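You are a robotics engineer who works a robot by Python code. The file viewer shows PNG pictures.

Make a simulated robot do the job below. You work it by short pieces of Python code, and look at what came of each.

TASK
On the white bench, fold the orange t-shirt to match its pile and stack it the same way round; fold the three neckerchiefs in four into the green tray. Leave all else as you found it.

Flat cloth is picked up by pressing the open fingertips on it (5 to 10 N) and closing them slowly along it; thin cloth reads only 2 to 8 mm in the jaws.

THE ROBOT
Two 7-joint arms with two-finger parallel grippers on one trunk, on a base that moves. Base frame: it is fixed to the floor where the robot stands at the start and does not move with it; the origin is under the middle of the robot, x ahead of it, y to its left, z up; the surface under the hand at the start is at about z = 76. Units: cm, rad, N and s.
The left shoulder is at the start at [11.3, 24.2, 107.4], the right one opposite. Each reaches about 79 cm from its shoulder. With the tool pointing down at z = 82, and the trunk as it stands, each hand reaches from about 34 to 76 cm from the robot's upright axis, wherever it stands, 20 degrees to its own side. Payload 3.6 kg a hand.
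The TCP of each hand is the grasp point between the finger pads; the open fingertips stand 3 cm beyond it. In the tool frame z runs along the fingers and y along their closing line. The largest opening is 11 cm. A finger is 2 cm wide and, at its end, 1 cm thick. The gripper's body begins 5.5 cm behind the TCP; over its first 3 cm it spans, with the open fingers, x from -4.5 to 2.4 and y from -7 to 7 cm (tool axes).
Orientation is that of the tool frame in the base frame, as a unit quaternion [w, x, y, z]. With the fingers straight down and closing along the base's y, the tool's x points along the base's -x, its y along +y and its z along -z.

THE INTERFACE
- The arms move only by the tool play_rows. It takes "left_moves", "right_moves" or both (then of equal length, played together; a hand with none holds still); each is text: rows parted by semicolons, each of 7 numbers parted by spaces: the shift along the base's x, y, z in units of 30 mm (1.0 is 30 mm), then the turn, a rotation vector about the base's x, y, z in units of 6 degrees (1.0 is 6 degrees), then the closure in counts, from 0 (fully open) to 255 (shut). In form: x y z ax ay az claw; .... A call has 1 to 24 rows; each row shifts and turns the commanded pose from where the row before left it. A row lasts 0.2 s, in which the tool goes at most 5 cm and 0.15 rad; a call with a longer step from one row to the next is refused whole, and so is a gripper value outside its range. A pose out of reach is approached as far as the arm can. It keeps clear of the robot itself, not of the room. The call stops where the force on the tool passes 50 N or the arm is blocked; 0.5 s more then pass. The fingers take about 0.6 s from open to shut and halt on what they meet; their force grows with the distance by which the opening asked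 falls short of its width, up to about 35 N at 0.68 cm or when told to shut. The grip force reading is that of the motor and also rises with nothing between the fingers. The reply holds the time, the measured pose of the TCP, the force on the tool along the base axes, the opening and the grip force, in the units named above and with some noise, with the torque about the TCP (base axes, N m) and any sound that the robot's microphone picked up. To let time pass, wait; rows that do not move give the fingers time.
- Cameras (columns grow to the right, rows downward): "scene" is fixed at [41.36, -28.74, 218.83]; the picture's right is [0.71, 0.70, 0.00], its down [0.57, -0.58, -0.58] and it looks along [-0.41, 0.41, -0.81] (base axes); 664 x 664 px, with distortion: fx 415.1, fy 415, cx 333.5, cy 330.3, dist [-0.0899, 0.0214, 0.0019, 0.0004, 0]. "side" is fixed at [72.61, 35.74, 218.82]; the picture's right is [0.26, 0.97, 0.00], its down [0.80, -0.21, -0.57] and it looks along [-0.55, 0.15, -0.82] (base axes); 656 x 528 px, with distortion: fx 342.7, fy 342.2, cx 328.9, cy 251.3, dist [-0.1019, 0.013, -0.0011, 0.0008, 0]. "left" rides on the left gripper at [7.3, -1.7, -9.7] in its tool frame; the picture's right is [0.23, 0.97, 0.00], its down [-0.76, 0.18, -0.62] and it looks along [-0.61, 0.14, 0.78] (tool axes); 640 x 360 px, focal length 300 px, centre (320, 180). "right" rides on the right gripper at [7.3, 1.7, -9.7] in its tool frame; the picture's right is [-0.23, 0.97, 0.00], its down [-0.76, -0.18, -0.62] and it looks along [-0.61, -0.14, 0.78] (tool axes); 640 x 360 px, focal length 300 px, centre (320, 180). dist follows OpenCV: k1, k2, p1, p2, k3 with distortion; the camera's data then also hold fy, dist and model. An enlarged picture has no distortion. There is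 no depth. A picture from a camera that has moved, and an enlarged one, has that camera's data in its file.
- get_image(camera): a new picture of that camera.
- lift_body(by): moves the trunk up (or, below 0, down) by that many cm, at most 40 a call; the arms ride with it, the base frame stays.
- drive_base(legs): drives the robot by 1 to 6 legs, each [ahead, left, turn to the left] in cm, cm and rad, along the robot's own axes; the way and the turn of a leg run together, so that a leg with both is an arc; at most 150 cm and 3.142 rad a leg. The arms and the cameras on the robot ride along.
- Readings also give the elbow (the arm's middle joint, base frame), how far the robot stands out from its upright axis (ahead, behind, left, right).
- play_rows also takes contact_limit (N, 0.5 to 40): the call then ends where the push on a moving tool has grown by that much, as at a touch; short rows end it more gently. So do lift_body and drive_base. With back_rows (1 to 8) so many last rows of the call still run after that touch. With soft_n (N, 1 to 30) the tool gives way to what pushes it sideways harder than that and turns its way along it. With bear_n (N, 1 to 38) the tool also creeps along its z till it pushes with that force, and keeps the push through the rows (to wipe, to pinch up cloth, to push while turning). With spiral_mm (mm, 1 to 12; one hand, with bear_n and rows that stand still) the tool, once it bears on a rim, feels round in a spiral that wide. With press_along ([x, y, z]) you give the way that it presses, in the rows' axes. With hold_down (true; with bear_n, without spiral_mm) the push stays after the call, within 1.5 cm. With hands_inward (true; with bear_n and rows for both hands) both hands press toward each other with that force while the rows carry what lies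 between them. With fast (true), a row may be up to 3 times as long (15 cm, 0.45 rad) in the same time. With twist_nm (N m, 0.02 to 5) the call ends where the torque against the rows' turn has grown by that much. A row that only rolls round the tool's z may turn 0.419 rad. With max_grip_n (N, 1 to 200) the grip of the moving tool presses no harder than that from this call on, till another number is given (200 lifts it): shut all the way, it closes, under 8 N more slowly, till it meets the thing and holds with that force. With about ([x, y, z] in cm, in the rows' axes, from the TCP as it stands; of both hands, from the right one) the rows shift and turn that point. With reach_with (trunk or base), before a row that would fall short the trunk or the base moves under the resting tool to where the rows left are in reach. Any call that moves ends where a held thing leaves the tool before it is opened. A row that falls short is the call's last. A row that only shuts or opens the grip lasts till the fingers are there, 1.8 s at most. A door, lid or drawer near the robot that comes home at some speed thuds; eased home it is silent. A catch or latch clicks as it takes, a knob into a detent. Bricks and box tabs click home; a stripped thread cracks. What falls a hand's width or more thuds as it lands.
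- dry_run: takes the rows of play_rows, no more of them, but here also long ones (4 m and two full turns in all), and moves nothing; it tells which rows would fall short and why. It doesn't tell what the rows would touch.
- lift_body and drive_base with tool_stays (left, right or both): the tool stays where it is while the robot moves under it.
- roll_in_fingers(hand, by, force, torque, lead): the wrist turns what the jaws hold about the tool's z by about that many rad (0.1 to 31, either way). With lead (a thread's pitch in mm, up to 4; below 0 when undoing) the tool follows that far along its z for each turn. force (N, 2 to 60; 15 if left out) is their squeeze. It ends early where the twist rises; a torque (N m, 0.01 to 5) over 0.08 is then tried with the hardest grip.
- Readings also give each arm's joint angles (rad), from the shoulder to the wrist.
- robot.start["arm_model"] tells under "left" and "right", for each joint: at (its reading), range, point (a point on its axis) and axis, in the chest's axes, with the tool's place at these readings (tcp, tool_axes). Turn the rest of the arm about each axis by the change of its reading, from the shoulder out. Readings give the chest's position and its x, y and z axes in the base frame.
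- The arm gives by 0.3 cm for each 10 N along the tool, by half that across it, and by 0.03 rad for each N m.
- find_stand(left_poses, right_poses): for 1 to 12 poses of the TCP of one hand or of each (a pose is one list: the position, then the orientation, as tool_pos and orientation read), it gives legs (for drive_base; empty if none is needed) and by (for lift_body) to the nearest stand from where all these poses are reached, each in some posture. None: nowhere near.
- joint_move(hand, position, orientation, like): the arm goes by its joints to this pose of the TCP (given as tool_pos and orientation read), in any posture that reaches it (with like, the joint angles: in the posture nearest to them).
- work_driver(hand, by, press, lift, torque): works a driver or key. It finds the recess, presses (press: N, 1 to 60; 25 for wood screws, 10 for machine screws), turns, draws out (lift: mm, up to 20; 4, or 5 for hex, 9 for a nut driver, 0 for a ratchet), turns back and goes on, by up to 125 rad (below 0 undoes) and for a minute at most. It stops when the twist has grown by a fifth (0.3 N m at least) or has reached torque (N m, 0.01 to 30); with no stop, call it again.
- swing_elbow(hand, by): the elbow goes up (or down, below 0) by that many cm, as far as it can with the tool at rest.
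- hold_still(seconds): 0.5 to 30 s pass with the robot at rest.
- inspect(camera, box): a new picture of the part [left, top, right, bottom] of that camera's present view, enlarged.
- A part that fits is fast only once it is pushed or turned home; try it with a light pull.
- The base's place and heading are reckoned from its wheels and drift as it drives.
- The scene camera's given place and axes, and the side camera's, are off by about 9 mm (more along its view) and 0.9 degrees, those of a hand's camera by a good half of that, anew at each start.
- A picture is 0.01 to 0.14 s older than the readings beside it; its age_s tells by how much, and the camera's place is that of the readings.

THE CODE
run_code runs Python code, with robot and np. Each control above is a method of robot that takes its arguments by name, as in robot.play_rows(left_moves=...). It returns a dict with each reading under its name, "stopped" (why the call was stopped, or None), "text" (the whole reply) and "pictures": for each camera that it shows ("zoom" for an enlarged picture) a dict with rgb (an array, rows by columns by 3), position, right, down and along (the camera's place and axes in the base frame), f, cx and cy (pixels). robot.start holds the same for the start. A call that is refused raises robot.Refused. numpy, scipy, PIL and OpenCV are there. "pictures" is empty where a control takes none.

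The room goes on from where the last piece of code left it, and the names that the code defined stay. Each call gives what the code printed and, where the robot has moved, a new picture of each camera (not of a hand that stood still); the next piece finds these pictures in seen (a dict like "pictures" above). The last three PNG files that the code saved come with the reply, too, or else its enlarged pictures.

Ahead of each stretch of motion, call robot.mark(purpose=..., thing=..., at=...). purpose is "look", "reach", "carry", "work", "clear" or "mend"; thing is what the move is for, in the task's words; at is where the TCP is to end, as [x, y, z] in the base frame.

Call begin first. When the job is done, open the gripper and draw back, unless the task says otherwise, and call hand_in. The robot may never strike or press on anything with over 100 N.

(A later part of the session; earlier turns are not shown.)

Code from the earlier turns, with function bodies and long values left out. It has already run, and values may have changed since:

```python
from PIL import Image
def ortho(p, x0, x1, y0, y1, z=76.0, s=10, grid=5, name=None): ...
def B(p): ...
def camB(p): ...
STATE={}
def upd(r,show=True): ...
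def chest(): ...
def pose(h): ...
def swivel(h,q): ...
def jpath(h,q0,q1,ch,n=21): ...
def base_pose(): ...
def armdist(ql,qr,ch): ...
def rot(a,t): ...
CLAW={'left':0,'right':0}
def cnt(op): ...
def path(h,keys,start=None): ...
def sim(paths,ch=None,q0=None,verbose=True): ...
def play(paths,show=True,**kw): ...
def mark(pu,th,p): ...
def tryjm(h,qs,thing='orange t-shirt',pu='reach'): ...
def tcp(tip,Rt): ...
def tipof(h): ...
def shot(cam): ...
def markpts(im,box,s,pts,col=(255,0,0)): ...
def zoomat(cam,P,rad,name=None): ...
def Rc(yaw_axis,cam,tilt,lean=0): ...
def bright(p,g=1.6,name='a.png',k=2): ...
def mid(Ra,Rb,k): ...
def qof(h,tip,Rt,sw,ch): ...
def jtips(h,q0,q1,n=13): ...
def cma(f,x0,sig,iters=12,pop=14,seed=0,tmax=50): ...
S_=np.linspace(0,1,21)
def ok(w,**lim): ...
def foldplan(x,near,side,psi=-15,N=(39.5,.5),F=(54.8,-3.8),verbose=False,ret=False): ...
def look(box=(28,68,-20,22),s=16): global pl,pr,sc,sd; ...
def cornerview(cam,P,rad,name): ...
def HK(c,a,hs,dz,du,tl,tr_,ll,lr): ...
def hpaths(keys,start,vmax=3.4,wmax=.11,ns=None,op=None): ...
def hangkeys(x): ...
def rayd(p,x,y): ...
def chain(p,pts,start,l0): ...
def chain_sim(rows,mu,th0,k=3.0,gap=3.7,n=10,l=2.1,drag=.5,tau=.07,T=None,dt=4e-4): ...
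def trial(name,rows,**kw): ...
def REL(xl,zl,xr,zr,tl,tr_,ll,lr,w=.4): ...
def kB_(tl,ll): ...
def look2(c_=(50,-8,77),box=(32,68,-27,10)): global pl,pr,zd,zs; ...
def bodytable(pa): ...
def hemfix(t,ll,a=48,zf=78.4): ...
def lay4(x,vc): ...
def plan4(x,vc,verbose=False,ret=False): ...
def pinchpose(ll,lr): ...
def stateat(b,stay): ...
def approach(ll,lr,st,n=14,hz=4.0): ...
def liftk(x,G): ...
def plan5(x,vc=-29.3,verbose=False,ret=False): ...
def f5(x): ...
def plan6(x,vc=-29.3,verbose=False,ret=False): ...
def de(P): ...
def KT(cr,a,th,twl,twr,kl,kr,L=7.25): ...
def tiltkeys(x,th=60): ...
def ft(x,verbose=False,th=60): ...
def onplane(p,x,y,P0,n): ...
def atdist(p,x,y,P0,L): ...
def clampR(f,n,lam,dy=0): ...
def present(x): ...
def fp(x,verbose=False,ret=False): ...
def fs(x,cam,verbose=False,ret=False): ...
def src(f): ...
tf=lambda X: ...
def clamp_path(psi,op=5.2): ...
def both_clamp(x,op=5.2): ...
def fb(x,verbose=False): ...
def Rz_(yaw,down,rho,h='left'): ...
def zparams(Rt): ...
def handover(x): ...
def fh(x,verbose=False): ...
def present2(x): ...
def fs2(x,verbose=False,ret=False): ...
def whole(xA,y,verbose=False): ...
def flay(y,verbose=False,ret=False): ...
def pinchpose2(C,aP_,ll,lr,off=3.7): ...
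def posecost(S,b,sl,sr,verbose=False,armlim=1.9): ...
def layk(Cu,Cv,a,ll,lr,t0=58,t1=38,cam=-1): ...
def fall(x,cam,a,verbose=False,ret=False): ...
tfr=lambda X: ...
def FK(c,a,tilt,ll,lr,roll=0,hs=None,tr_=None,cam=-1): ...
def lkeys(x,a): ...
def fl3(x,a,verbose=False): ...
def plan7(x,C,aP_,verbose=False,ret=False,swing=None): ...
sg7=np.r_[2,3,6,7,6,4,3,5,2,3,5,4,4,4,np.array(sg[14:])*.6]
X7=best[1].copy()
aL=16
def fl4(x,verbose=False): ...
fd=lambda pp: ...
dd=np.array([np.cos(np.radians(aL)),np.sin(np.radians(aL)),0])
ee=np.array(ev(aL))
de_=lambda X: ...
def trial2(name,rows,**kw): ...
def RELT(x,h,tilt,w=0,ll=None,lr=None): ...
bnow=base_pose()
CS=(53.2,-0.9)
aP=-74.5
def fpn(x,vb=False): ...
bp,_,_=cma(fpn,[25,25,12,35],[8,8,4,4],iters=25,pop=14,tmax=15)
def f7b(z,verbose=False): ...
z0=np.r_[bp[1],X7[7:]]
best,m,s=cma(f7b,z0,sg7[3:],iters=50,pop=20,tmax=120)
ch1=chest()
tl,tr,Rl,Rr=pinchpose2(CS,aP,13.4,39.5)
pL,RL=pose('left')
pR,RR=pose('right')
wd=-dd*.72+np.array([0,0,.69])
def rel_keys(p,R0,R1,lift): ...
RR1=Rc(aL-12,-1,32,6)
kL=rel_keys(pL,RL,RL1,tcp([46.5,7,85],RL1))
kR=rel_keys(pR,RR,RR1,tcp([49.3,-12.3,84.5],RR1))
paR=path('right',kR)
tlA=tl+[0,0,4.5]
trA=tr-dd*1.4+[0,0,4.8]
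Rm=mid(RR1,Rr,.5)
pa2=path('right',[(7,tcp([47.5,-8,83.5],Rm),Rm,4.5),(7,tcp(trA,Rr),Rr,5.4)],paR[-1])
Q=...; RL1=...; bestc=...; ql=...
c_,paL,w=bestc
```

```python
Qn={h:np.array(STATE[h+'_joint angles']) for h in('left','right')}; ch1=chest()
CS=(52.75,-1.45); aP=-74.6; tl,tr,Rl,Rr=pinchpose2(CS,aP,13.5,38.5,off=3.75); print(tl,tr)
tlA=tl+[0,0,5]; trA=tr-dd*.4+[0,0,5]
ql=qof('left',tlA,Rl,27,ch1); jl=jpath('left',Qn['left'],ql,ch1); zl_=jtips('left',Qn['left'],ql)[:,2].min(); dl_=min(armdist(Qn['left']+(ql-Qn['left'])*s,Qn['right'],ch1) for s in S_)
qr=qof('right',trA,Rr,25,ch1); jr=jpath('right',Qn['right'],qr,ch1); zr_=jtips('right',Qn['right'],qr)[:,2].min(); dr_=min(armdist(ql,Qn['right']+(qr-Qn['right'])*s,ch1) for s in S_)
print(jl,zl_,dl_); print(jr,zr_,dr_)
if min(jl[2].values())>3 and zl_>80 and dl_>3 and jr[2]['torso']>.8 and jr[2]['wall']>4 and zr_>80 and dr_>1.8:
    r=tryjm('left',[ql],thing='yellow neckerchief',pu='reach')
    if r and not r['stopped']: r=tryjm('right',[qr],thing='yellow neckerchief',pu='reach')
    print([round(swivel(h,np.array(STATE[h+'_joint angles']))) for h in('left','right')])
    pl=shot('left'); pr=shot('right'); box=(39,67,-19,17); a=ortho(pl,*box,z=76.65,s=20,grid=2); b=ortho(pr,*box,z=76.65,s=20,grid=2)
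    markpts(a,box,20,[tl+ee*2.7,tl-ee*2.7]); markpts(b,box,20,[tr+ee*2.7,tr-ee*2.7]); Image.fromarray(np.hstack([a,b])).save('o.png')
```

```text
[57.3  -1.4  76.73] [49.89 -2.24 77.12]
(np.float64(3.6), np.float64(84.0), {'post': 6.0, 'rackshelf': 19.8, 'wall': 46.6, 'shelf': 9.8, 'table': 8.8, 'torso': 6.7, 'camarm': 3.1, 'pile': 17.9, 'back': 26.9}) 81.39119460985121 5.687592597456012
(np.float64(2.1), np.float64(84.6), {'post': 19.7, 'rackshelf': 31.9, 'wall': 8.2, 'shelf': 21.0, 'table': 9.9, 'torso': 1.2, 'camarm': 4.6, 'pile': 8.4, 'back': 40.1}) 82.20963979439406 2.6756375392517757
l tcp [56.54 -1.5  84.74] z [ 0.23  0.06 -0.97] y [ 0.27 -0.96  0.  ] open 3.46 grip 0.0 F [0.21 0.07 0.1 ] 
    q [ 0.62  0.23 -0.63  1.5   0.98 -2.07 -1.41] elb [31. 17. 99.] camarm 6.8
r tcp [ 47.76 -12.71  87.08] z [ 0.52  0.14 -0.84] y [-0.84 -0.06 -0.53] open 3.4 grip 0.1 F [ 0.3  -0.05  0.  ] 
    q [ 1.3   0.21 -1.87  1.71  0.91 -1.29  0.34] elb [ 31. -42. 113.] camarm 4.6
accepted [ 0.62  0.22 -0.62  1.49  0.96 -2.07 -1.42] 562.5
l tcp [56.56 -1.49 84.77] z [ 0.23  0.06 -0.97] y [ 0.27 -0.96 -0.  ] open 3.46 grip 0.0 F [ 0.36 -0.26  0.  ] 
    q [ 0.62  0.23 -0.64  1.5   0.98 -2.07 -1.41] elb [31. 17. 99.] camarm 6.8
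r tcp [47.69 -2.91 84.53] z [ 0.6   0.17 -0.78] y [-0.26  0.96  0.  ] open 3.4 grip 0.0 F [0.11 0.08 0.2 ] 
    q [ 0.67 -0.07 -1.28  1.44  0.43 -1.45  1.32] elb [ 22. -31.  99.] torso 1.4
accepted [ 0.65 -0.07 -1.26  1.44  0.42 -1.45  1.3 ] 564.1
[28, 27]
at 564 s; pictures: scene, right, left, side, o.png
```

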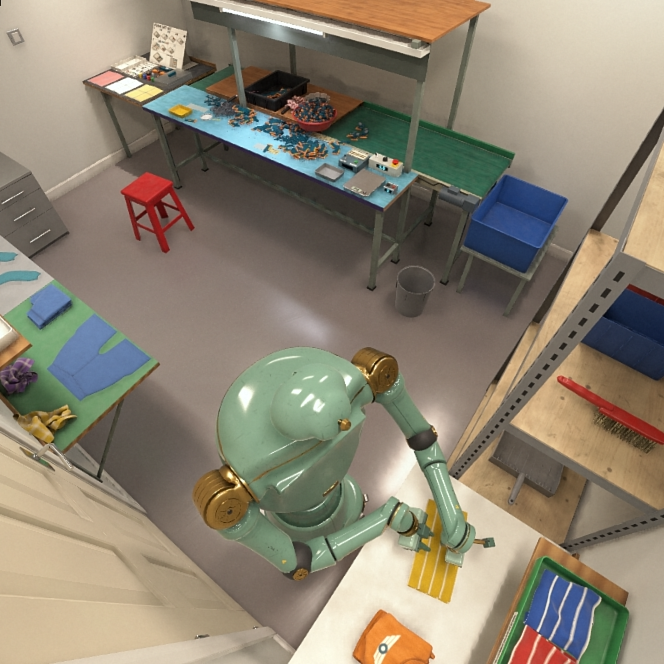

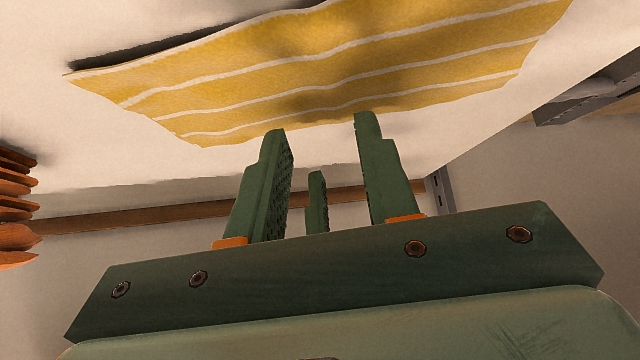

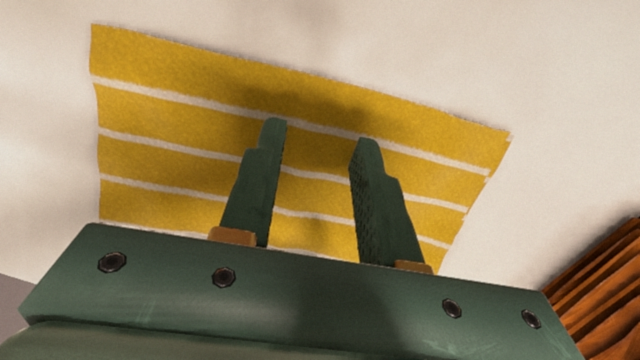

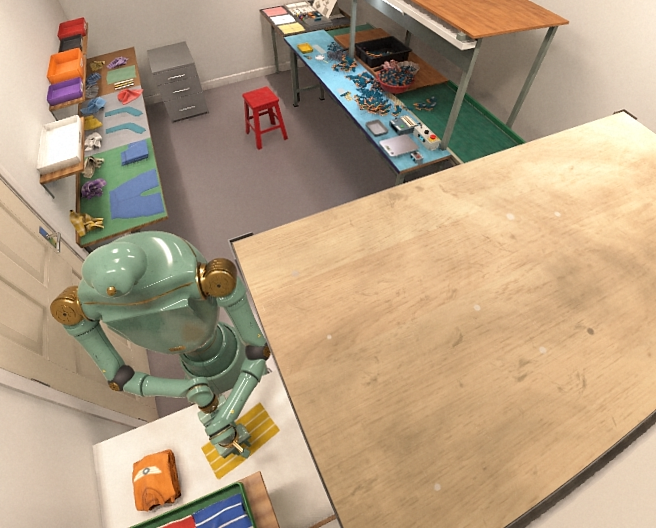

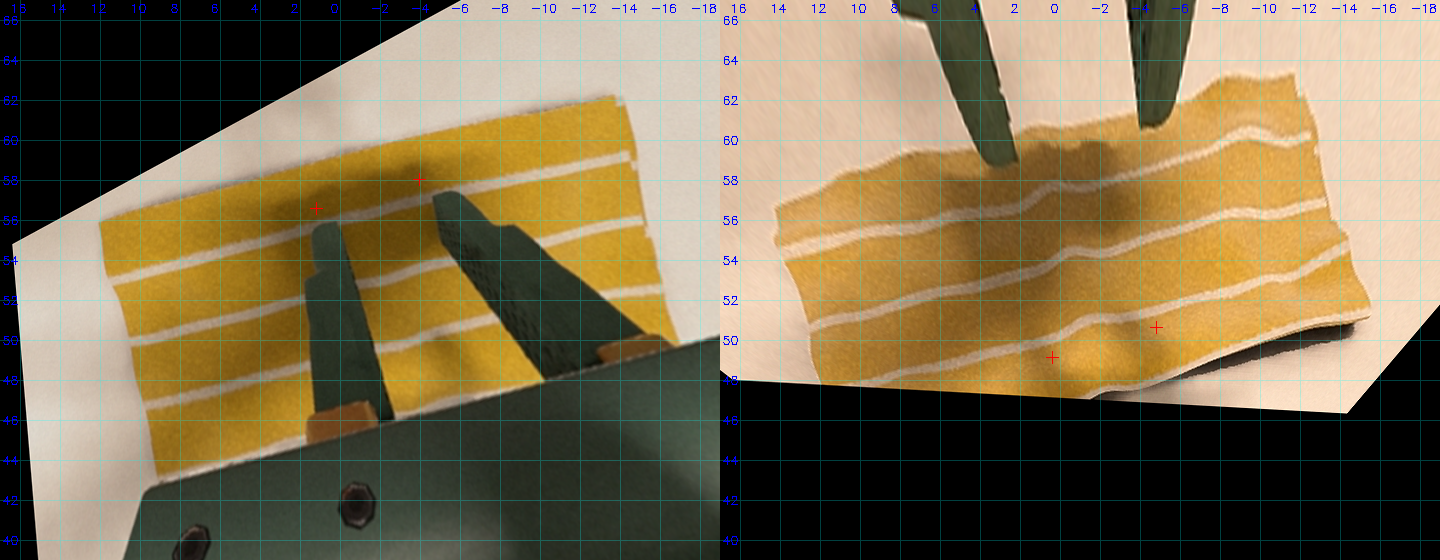

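```python
tl2=tl+ee*0.0; tr2=tr+ee*.35
pl_=path('left',[(3,tcp(tl2+[0,0,2.4],Rl),Rl,5.4),(2,tcp(tl2+[0,0,.9],Rl),Rl,5.4)]); pr_=path('right',[(3,tcp(tr2-dd*.2+[0,0,2.6],Rr),Rr,5.4),(2,tcp(tr2+[0,0,.9],Rr),Rr,5.4)])
Q,w=sim({'left':pl_,'right':pr_})
TQ=lambda h:(B(STATE[h+'_ft_torque']),B(STATE[h+'_contact_force']))
base0={h:TQ(h) for h in('left','right')}
def share(h):
    T_,F_=TQ(h); T_=T_-base1[h][0]; F_=F_-base1[h][1]; hz=pose(h)[0][2]-76.7
    # contact at offset s along ee, hz below the TCP: torque about dd = s*Fz + hz*Fe
    return round(float((T_@dd*100-hz*(F_@ee))/F_[2]),2),F_.round(1),T_.round(3)
if ok(w,table=0):
    mark('reach','yellow neckerchief',tcp(tr2,Rr)); r=play({'left':pl_,'right':pr_},show=False); print(r['stopped'])
    base1={h:TQ(h) for h in('left','right')}; print(base0,base1)
    if not r['stopped']:
        mark('work','yellow neckerchief',tcp(tr2,Rr)); r=play({h:[(*pose(h),CLAW[h])]*6 for h in('left','right')},bear_n=8,press_along=[0,0,-1])
        for h in('left','right'): print(h,'load offset along the closing line',share(h),tipof(h))
        bright(shot('left'),1.4,'a.png',2); bright(shot('right'),1.4,'b.png',2)
```

```text
sim 5 rows {'r.torso': (0.73, 5), 'arms': (2.4, 5)}
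    left [ 0.62  0.23 -0.69  1.37  0.88 -1.86 -1.49] sw 31
    right [ 0.67 -0.1  -1.34  1.27  0.35 -1.28  1.32] sw 28
None
{'left': (array([0.06, 0.05, 0.  ]), array([ 0.36, -0.26,  0.  ])), 'right': (array([-0.02,  0.04, -0.01]), array([0.11, 0.08, 0.2 ]))} {'left': (array([0.04, 0.03, 0.  ]), array([ 0.26, -0.24,  0.1 ])), 'right': (array([-0.01,  0.01,  0.  ]), array([ 0.11,  0.08, -0.1 ]))}
   left_mean force : [0.29, -0.06, 1.75]
   right_mean force : [0.01, -0.23, 2.3]
   left joints allow a turn about the tool's z of : [1.745, -2.443]
   right joints allow a turn about the tool's z of : [0.698, -2.967]
l tcp [56.57 -1.67 79.52] z [ 0.23  0.06 -0.97] y [ 0.27 -0.96  0.  ] open 5.35 grip 0.1 F [-0.04  0.41  9.9 ] 
    q [ 0.62  0.23 -0.71  1.34  0.86 -1.81 -1.51] elb [31. 17. 99.] torso 7.2
r tcp [47.95 -2.34 79.54] z [ 0.6   0.17 -0.78] y [-0.26  0.96  0.  ] open 5.4 grip 0.0 F [ 0.47 -0.88  6.9 ] 
    q [ 0.65 -0.11 -1.34  1.24  0.32 -1.23  1.31] elb [ 21. -30.  99.] torso 0.5
left load offset along the closing line (-2.09, array([-0.3,  0.7,  9.8]), array([-0.19,  0.  ,  0.01])) [57.25 -1.49 76.6 ]
right load offset along the closing line (2.56, array([ 0.4, -1. ,  7. ]), array([ 0.17, -0.04, -0.02])) [49.76 -1.84 77.2 ]
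at 567 s; pictures: scene, right, left, side, a.png, b.png
```

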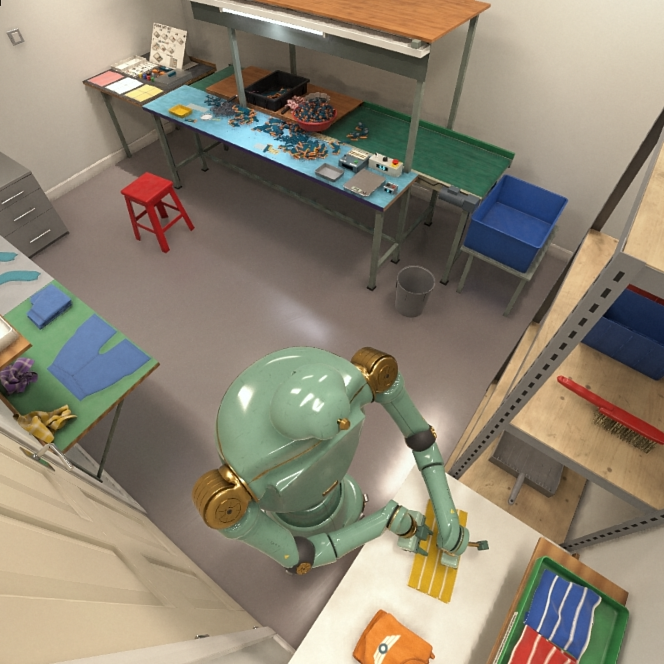

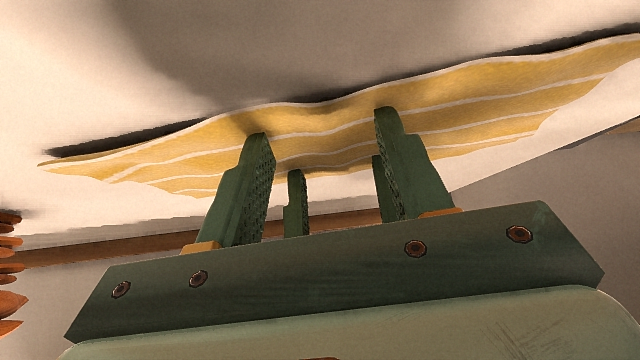

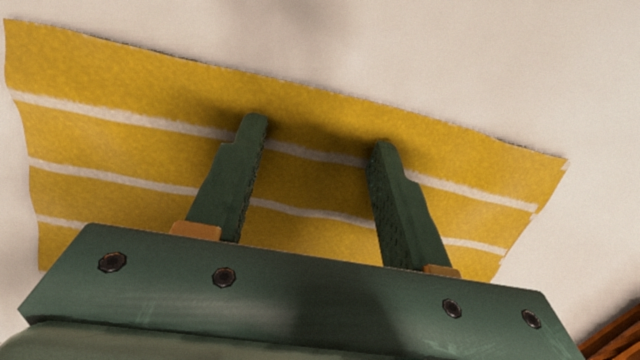

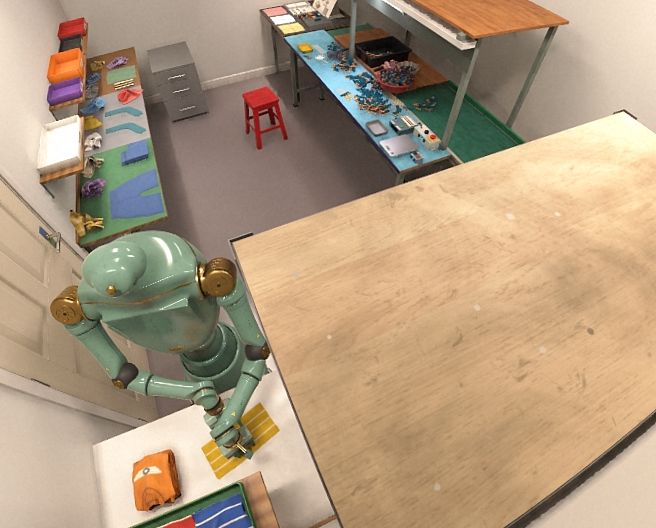

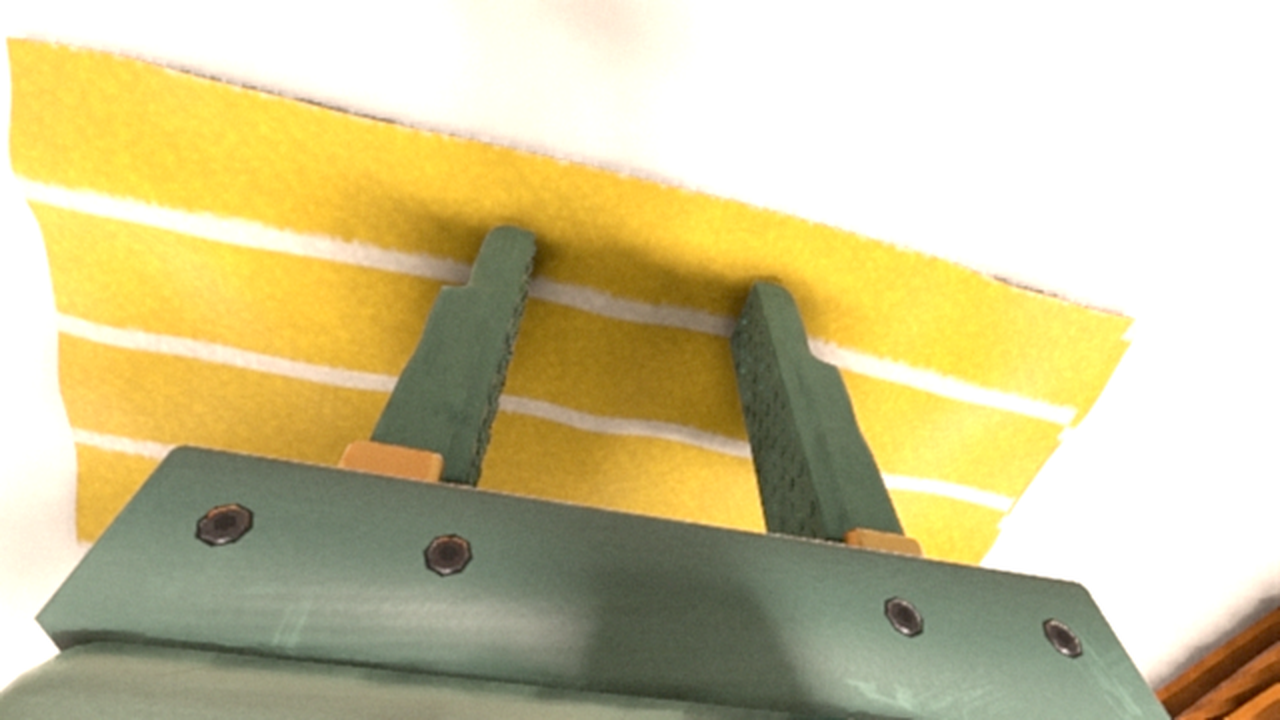

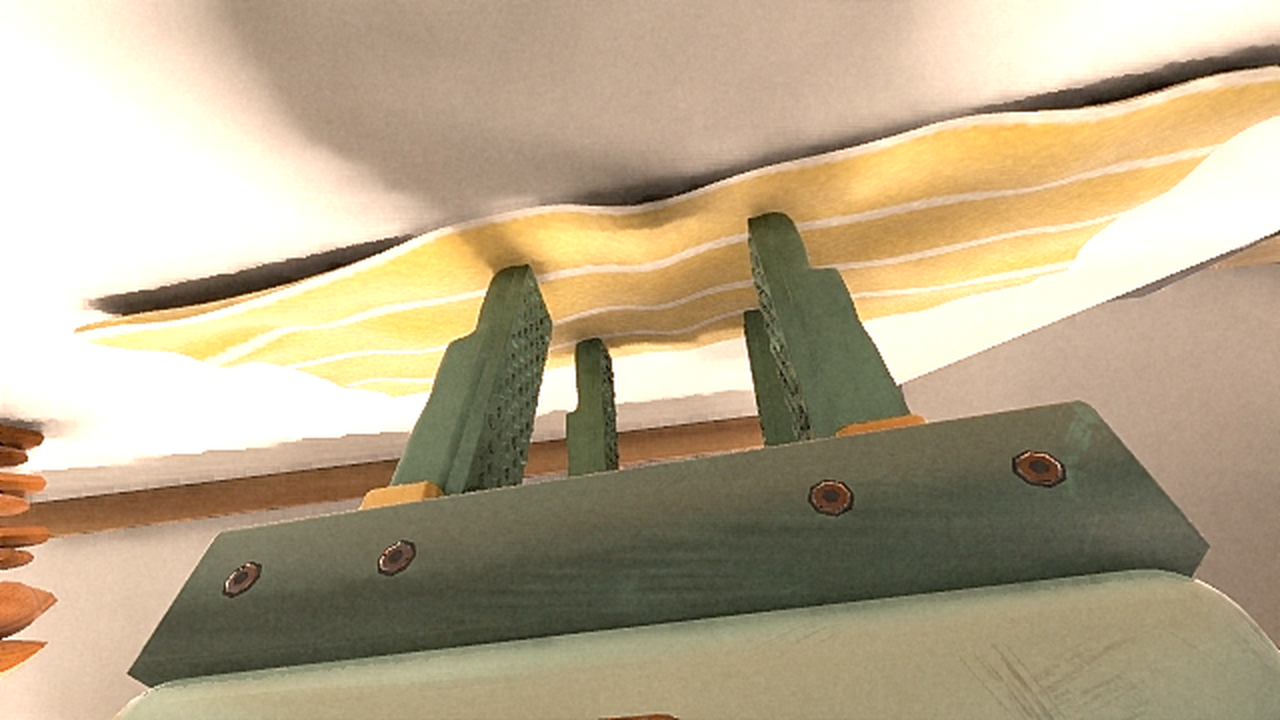

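```python
def rollpress(th,n=4):
    pp={}
    for h,a_ in th.items():
        p,Rt=pose(h); t=p+3*Rt[:,2]; R2=rot(dd,np.radians(a_))@Rt; pp[h]=[(p,Rt,CLAW[h])]+[(tcp(t,R2),R2,CLAW[h])]*n
    r=play(pp,bear_n=8,press_along=[0,0,-1],show=False); print(r['stopped'])
    for h in('left','right'): print(h,share(h),tipof(h),np.degrees(np.arcsin(pose(h)[1][2,1])).round(2))
    return r
print([np.degrees(np.arcsin(pose(h)[1][2,1])).round(2) for h in('left','right')])
mark('work','yellow neckerchief',pose('right')[0]); r=rollpress({'left':-.8,'right':1.0})
```

```text
[np.float64(0.25), np.float64(0.22)]
None
left (1.79, array([-0.5, -0.9,  7.4]), array([0.09, 0.08, 0.04])) [57.25 -1.49 76.6 ] 0.7
right (-0.4, array([0.5, 0.8, 7.4]), array([ 0.01, -0.07,  0.01])) [49.77 -1.86 77.19] 0.77
at 568 s; pictures: scene, side
```

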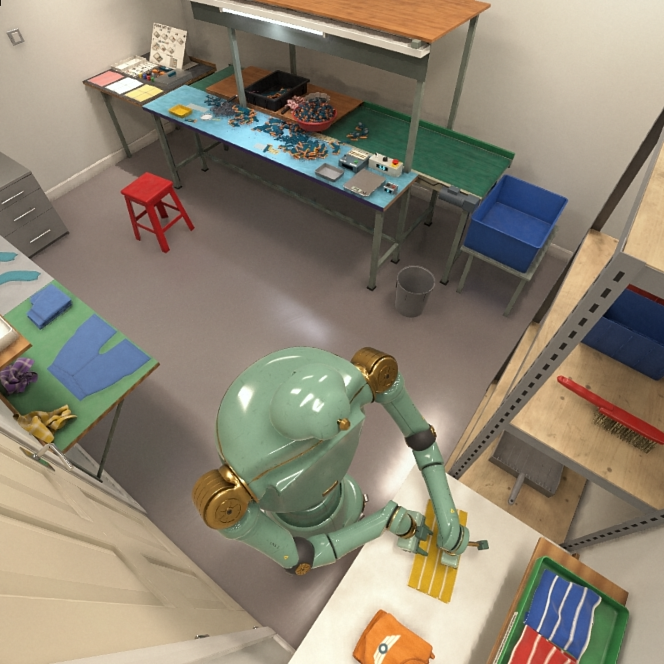

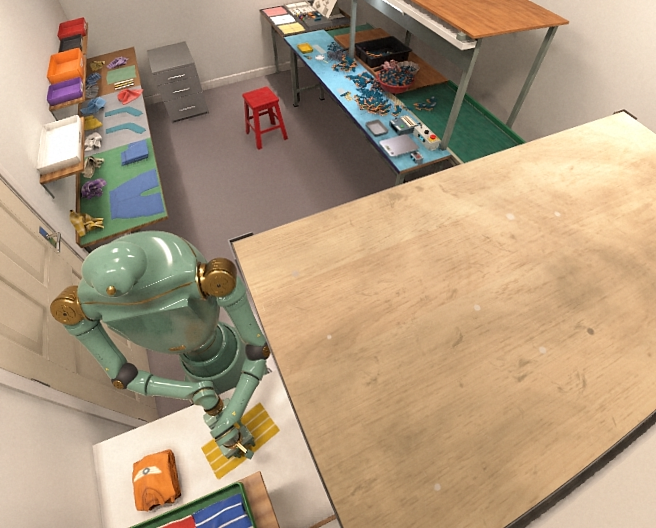

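```python
r=rollpress({'left':.36,'right':-.05},n=3)
sl_,sr_=share('left')[0],share('right')[0]
if abs(sl_)<1.3 and abs(sr_)<1.3:
    pp={}
    for h in('left','right'):
        p,Rt=pose(h); ops=list(np.linspace(5.4,1.35,10)[1:])+[0]*5; pp[h]=[(p,Rt,CLAW[h])]+[(p,Rt,cnt(o)) for o in ops]
    r=play(pp,bear_n=9,press_along=[0,0,-1]); print(tipof('left'),tipof('right'))
    pl=shot('left'); pr=shot('right'); bright(pl,1.3,'a.png',2); bright(pr,1.4,'b.png',2); zd=zoomat('side',[53,-1,77],15); bright(zd,1.1,'d.png',2)
```

```text
None
left (1.63, array([-0.7, -0.8,  9.7]), array([0.12, 0.08, 0.04])) [57.25 -1.49 76.6 ] 0.7
right (0.07, array([ 1.5, -0.3,  8.6]), array([ 0.02, -0.12,  0.  ])) [49.76 -1.85 77.19] 0.74
at 569 s; pictures: scene, side
```

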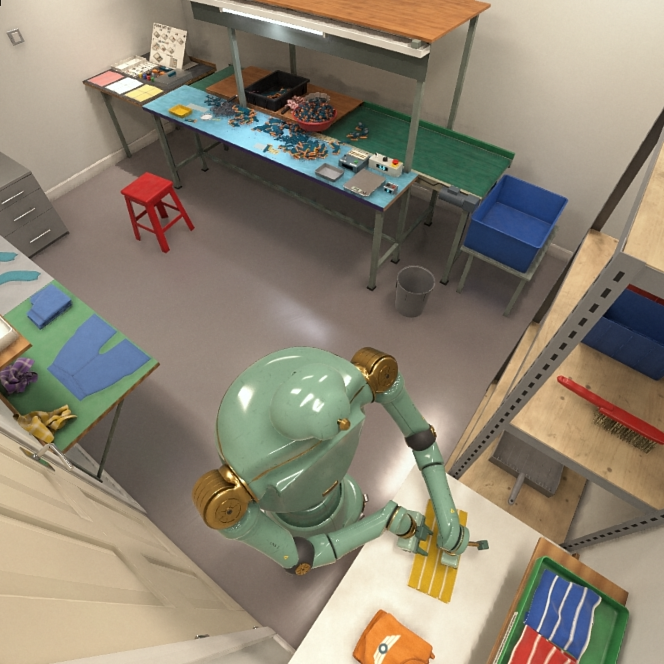

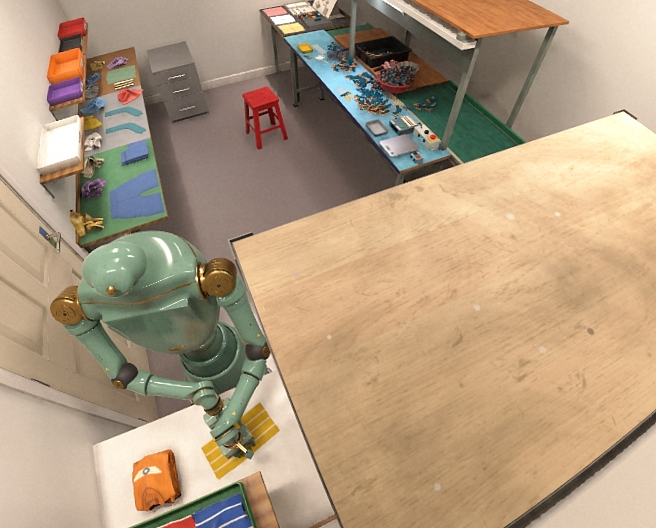

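```python
r=rollpress({'left':.5,'right':0.},n=3)
sl_,sr_=share('left')[0],share('right')[0]
def close_both():
    global r,pl,pr,zd
    pp={}
    for h in('left','right'):
        p,Rt=pose(h); ops=list(np.linspace(5.4,1.35,10)[1:])+[0]*5; pp[h]=[(p,Rt,CLAW[h])]+[(p,Rt,cnt(o)) for o in ops]
    r=play(pp,bear_n=9,press_along=[0,0,-1]); print(tipof('left'),tipof('right'))
    pl=shot('left'); pr=shot('right'); bright(pl,1.3,'a.png',2); bright(pr,1.4,'b.png',2); zd=zoomat('side',[53,-1,77],15); bright(zd,1.1,'d.png',2)
if abs(sl_)<1.3 and abs(sr_)<1.3: close_both()
```

```text
None
left (-0.66, array([-0.2,  0. ,  9.4]), array([-0.07,  0.04,  0.03])) [57.25 -1.48 76.6 ] 0.46
right (-0.43, array([-0.3,  0.2,  6.8]), array([-0.  , -0.07, -0.01])) [49.77 -1.85 77.19] 0.8
   left_mean force : [-0.18, -0.96, 8.98]
   right_mean force : [0.54, 0.42, 8.96]
   left joints allow a turn about the tool's z of : [1.745, -2.618]
   right joints allow a turn about the tool's z of : [0.698, -3.142]
l tcp [56.57 -1.67 79.55] z [ 0.23  0.05 -0.97] y [ 0.26 -0.97  0.01] open 0.81 grip 28.3 F [-1.08 -1.04  8.8 ] 
    q [ 0.62  0.24 -0.71  1.34  0.87 -1.81 -1.52] elb [31. 17. 99.] post 7.1
r tcp [47.96 -2.38 79.52] z [ 0.6   0.18 -0.78] y [-0.27  0.96  0.02] open 0.4 grip 3.8 F [0.98 1.06 8.2 ] 
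    q [ 0.64 -0.1  -1.33  1.25  0.31 -1.22  1.3 ] elb [ 21. -30.  99.] torso 0.5
[57.25 -1.51 76.63] [49.77 -1.84 77.19]
at 579 s; pictures: scene, right, left, side, a.png, b.png, d.png
```

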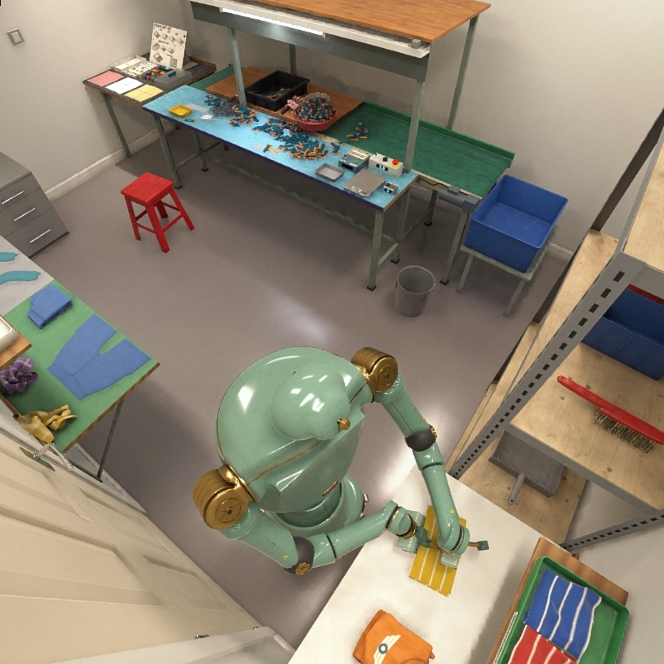

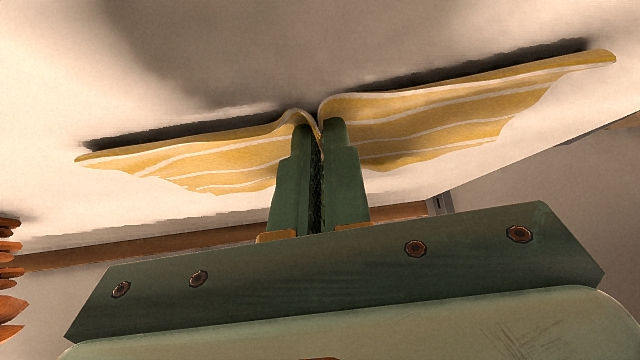

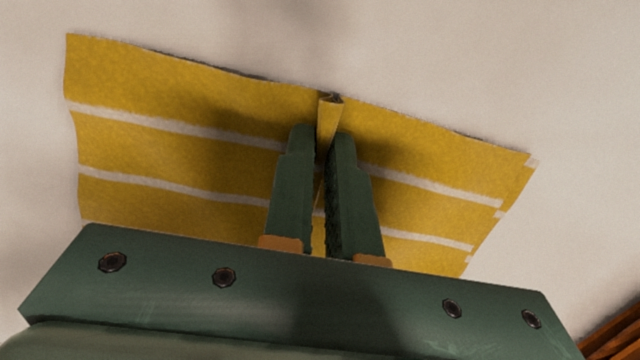

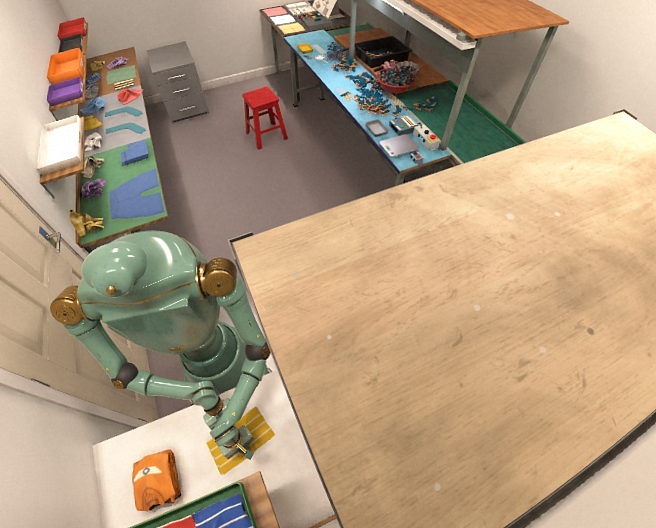

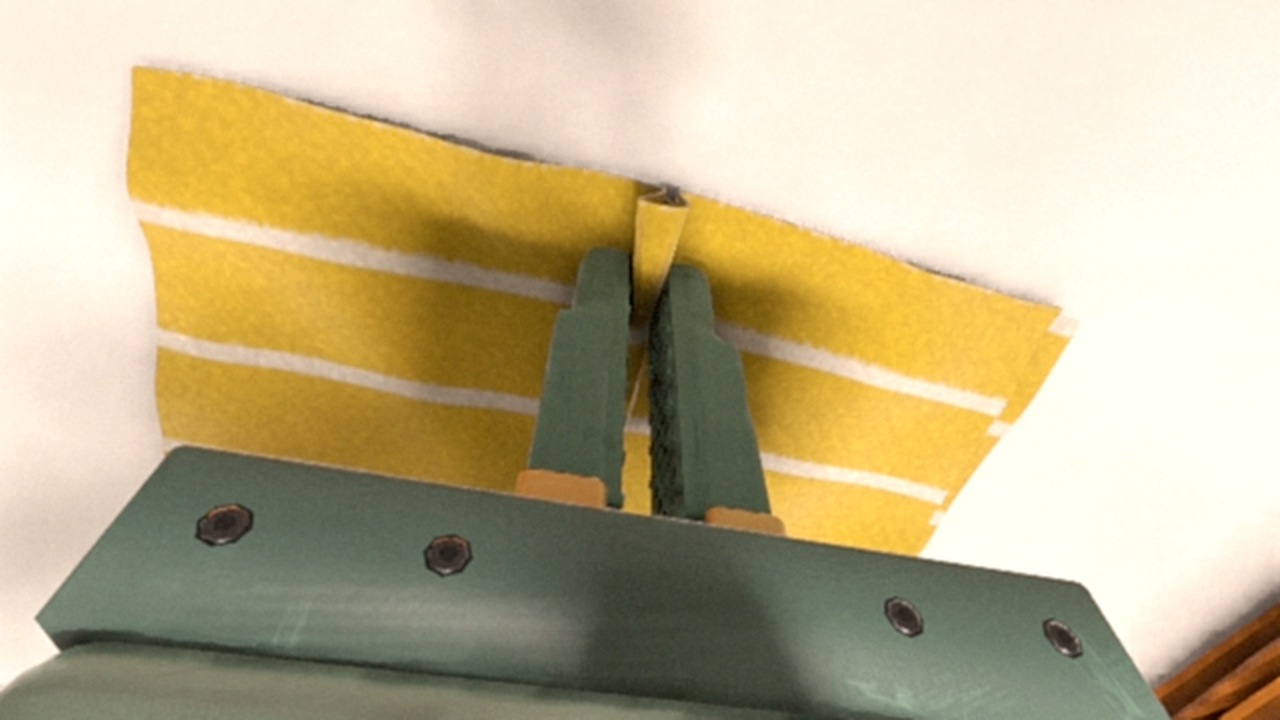

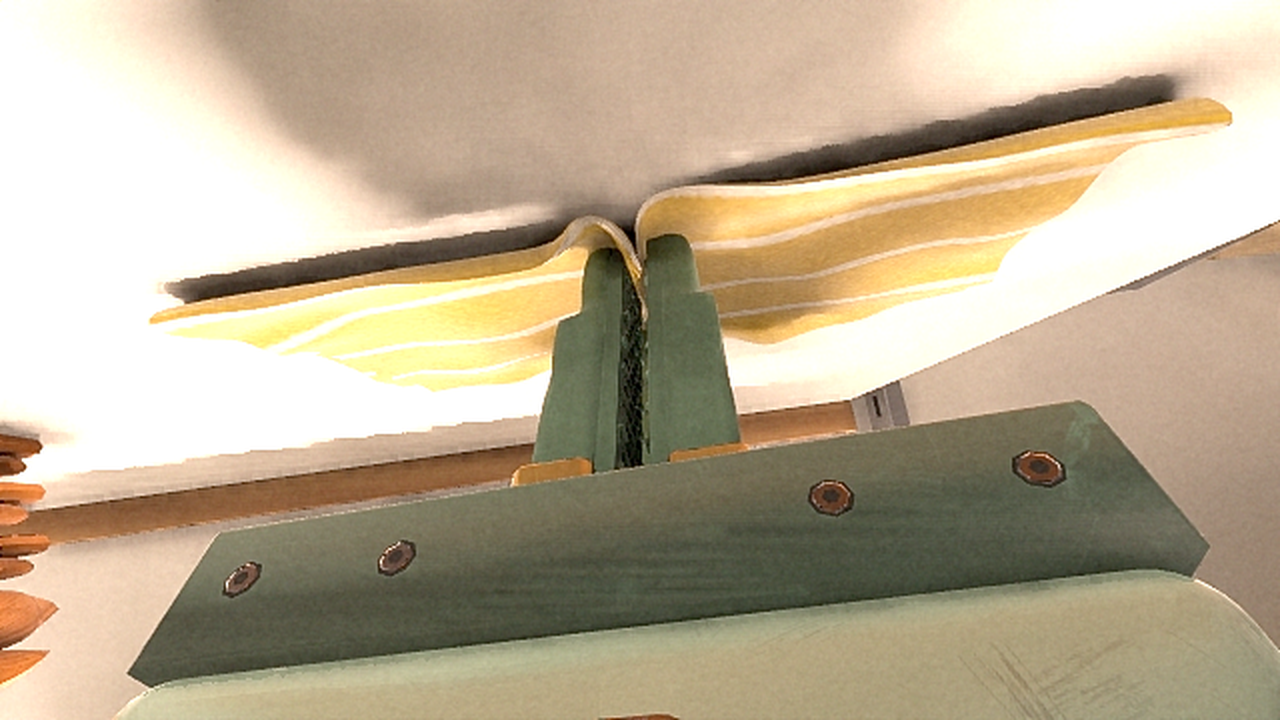

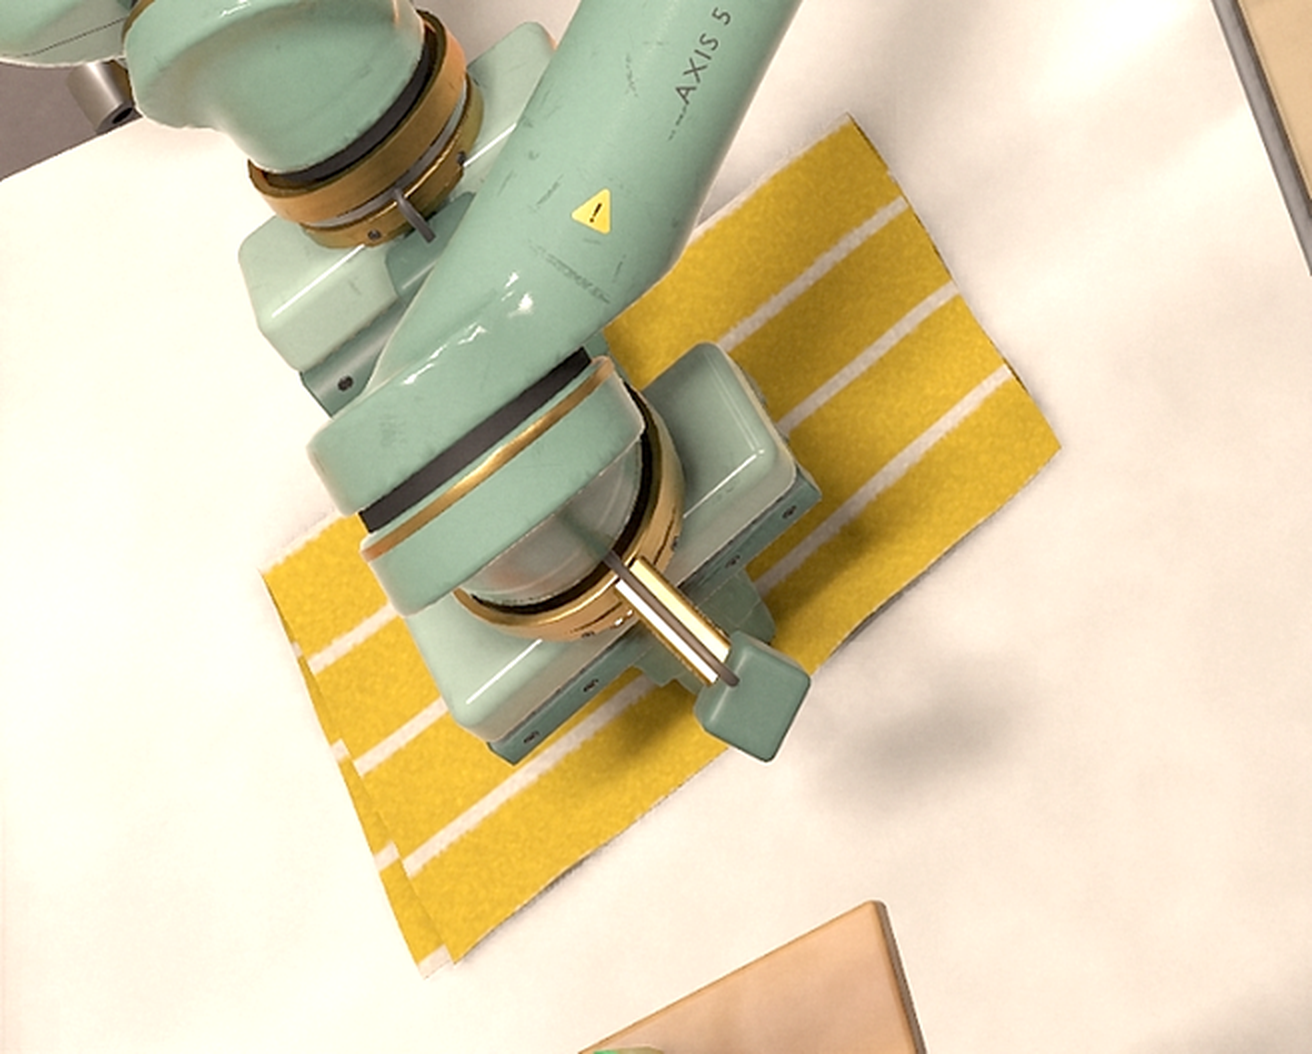

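```python
r=upd(robot.hold_still(seconds=0.8)); print(STATE['left_opening'],STATE['right_opening'])
zl=camB(robot.inspect(camera='left',box=[275,80,385,142])['pictures']['zoom']); bright(zl,1.9,'a.png',2)
zr=camB(robot.inspect(camera='right',box=[250,85,390,164])['pictures']['zoom']); bright(zr,1.6,'b.png',2)
```

```text
left_mean force : [-0.95, -1.24, 8.95]
   right_mean force : [0.65, 0.95, 8.29]
l tcp [56.57 -1.67 79.55] z [ 0.23  0.05 -0.97] y [ 0.26 -0.97  0.01] open 0.81 grip 27.7 F [-1.19 -1.13  8.9 ] 
    q [ 0.62  0.24 -0.71  1.34  0.87 -1.81 -1.52] elb [31. 17. 99.] post 7.1
r tcp [47.96 -2.38 79.52] z [ 0.6   0.18 -0.78] y [-0.27  0.96  0.02] open 0.4 grip 3.8 F [0.82 0.68 8.2 ] 
    q [ 0.64 -0.1  -1.33  1.25  0.31 -1.22  1.3 ] elb [ 21. -30.  99.] torso 0.5
0.81 0.4
at 580 s; pictures: scene, side, a.png, b.png
```

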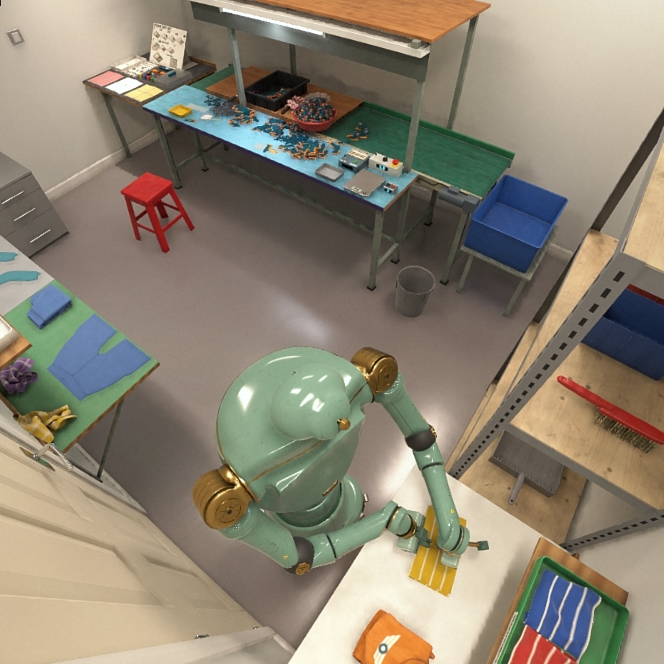

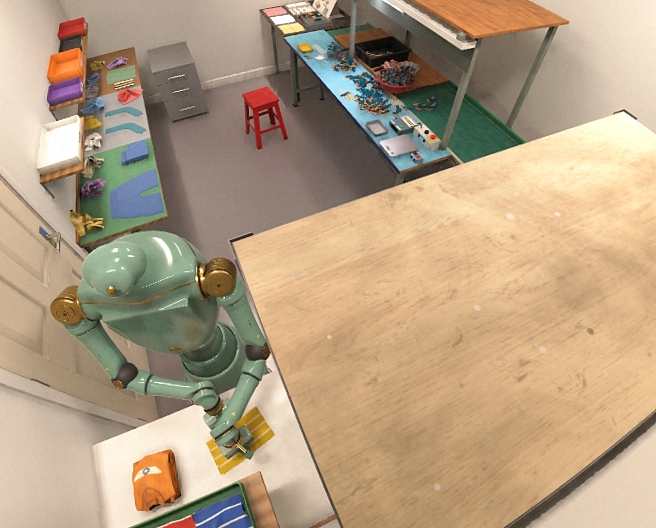

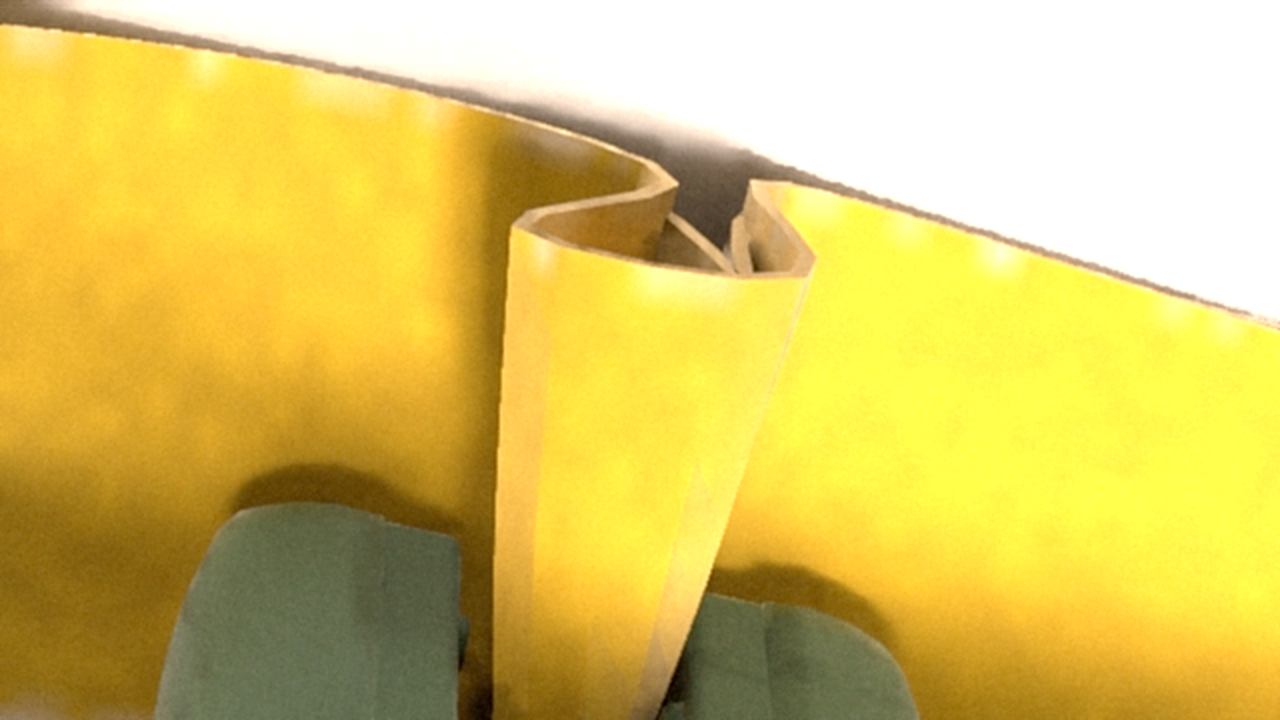

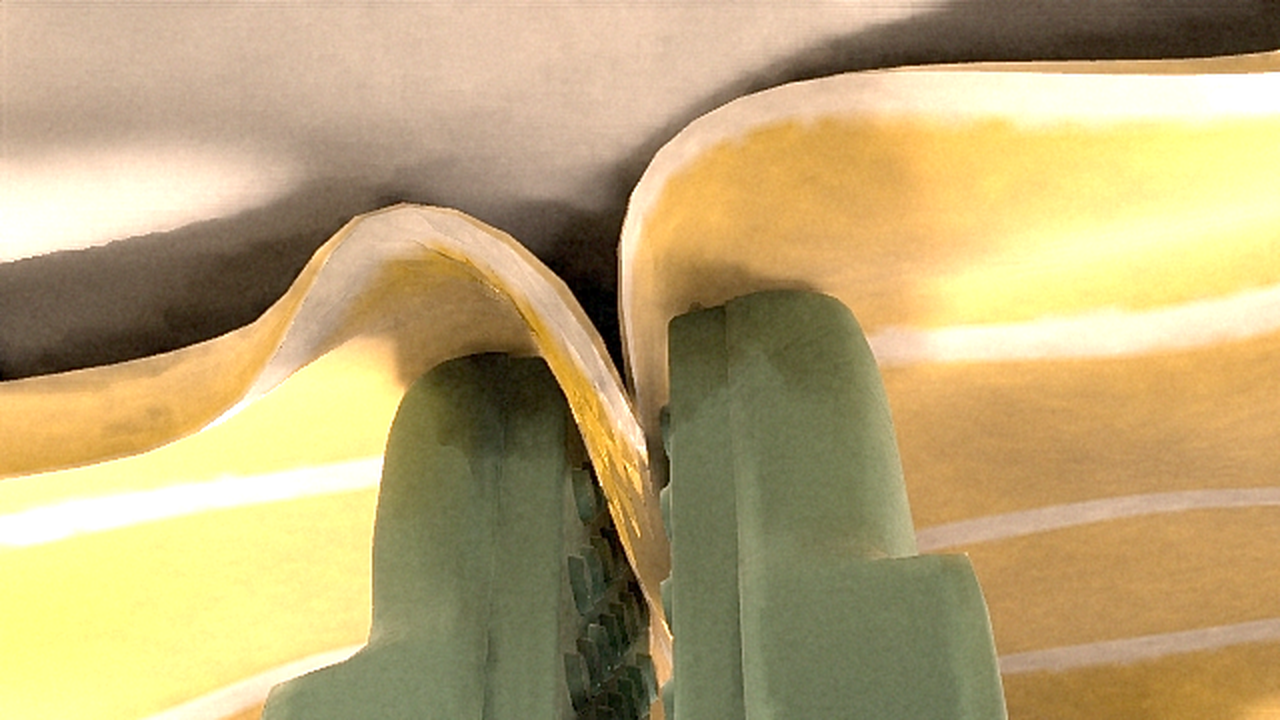

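```python
pp={}
for h in('left','right'):
    p,Rt=pose(h); pp[h]=[(p,Rt,255)]*3+[(p+[0,0,.2],Rt,255)]*4
mark('work','yellow neckerchief',pose('right')[0]); r=play(pp)
zl=camB(robot.inspect(camera='left',box=[260,80,400,159])['pictures']['zoom']); bright(zl,1.7,'a.png',2)
zr=camB(robot.inspect(camera='right',box=[240,85,400,175])['pictures']['zoom']); bright(zr,1.6,'b.png',2)
```

```text
left_mean force : [0.08, -0.82, 6.02]
   right_mean force : [0.82, 0.44, 6.41]
   left joints allow a turn about the tool's z of : [1.745, -2.443]
   right joints allow a turn about the tool's z of : [0.698, -3.142]
l tcp [56.57 -1.69 79.59] z [ 0.23  0.05 -0.97] y [ 0.26 -0.97  0.01] open 0.79 grip 27.5 F [ 0.25 -0.95  5.4 ] 
    q [ 0.62  0.24 -0.71  1.35  0.87 -1.81 -1.51] elb [31. 17. 99.] post 7.1
r tcp [47.95 -2.4  79.53] z [ 0.6   0.18 -0.78] y [-0.26  0.96  0.02] open 0.23 grip 34.7 F [1.13 0.12 6.8 ] 
    q [ 0.64 -0.1  -1.33  1.25  0.31 -1.22  1.3 ] elb [ 21. -30.  99.] torso 0.5
at 581 s; pictures: scene, side, a.png, b.png
```

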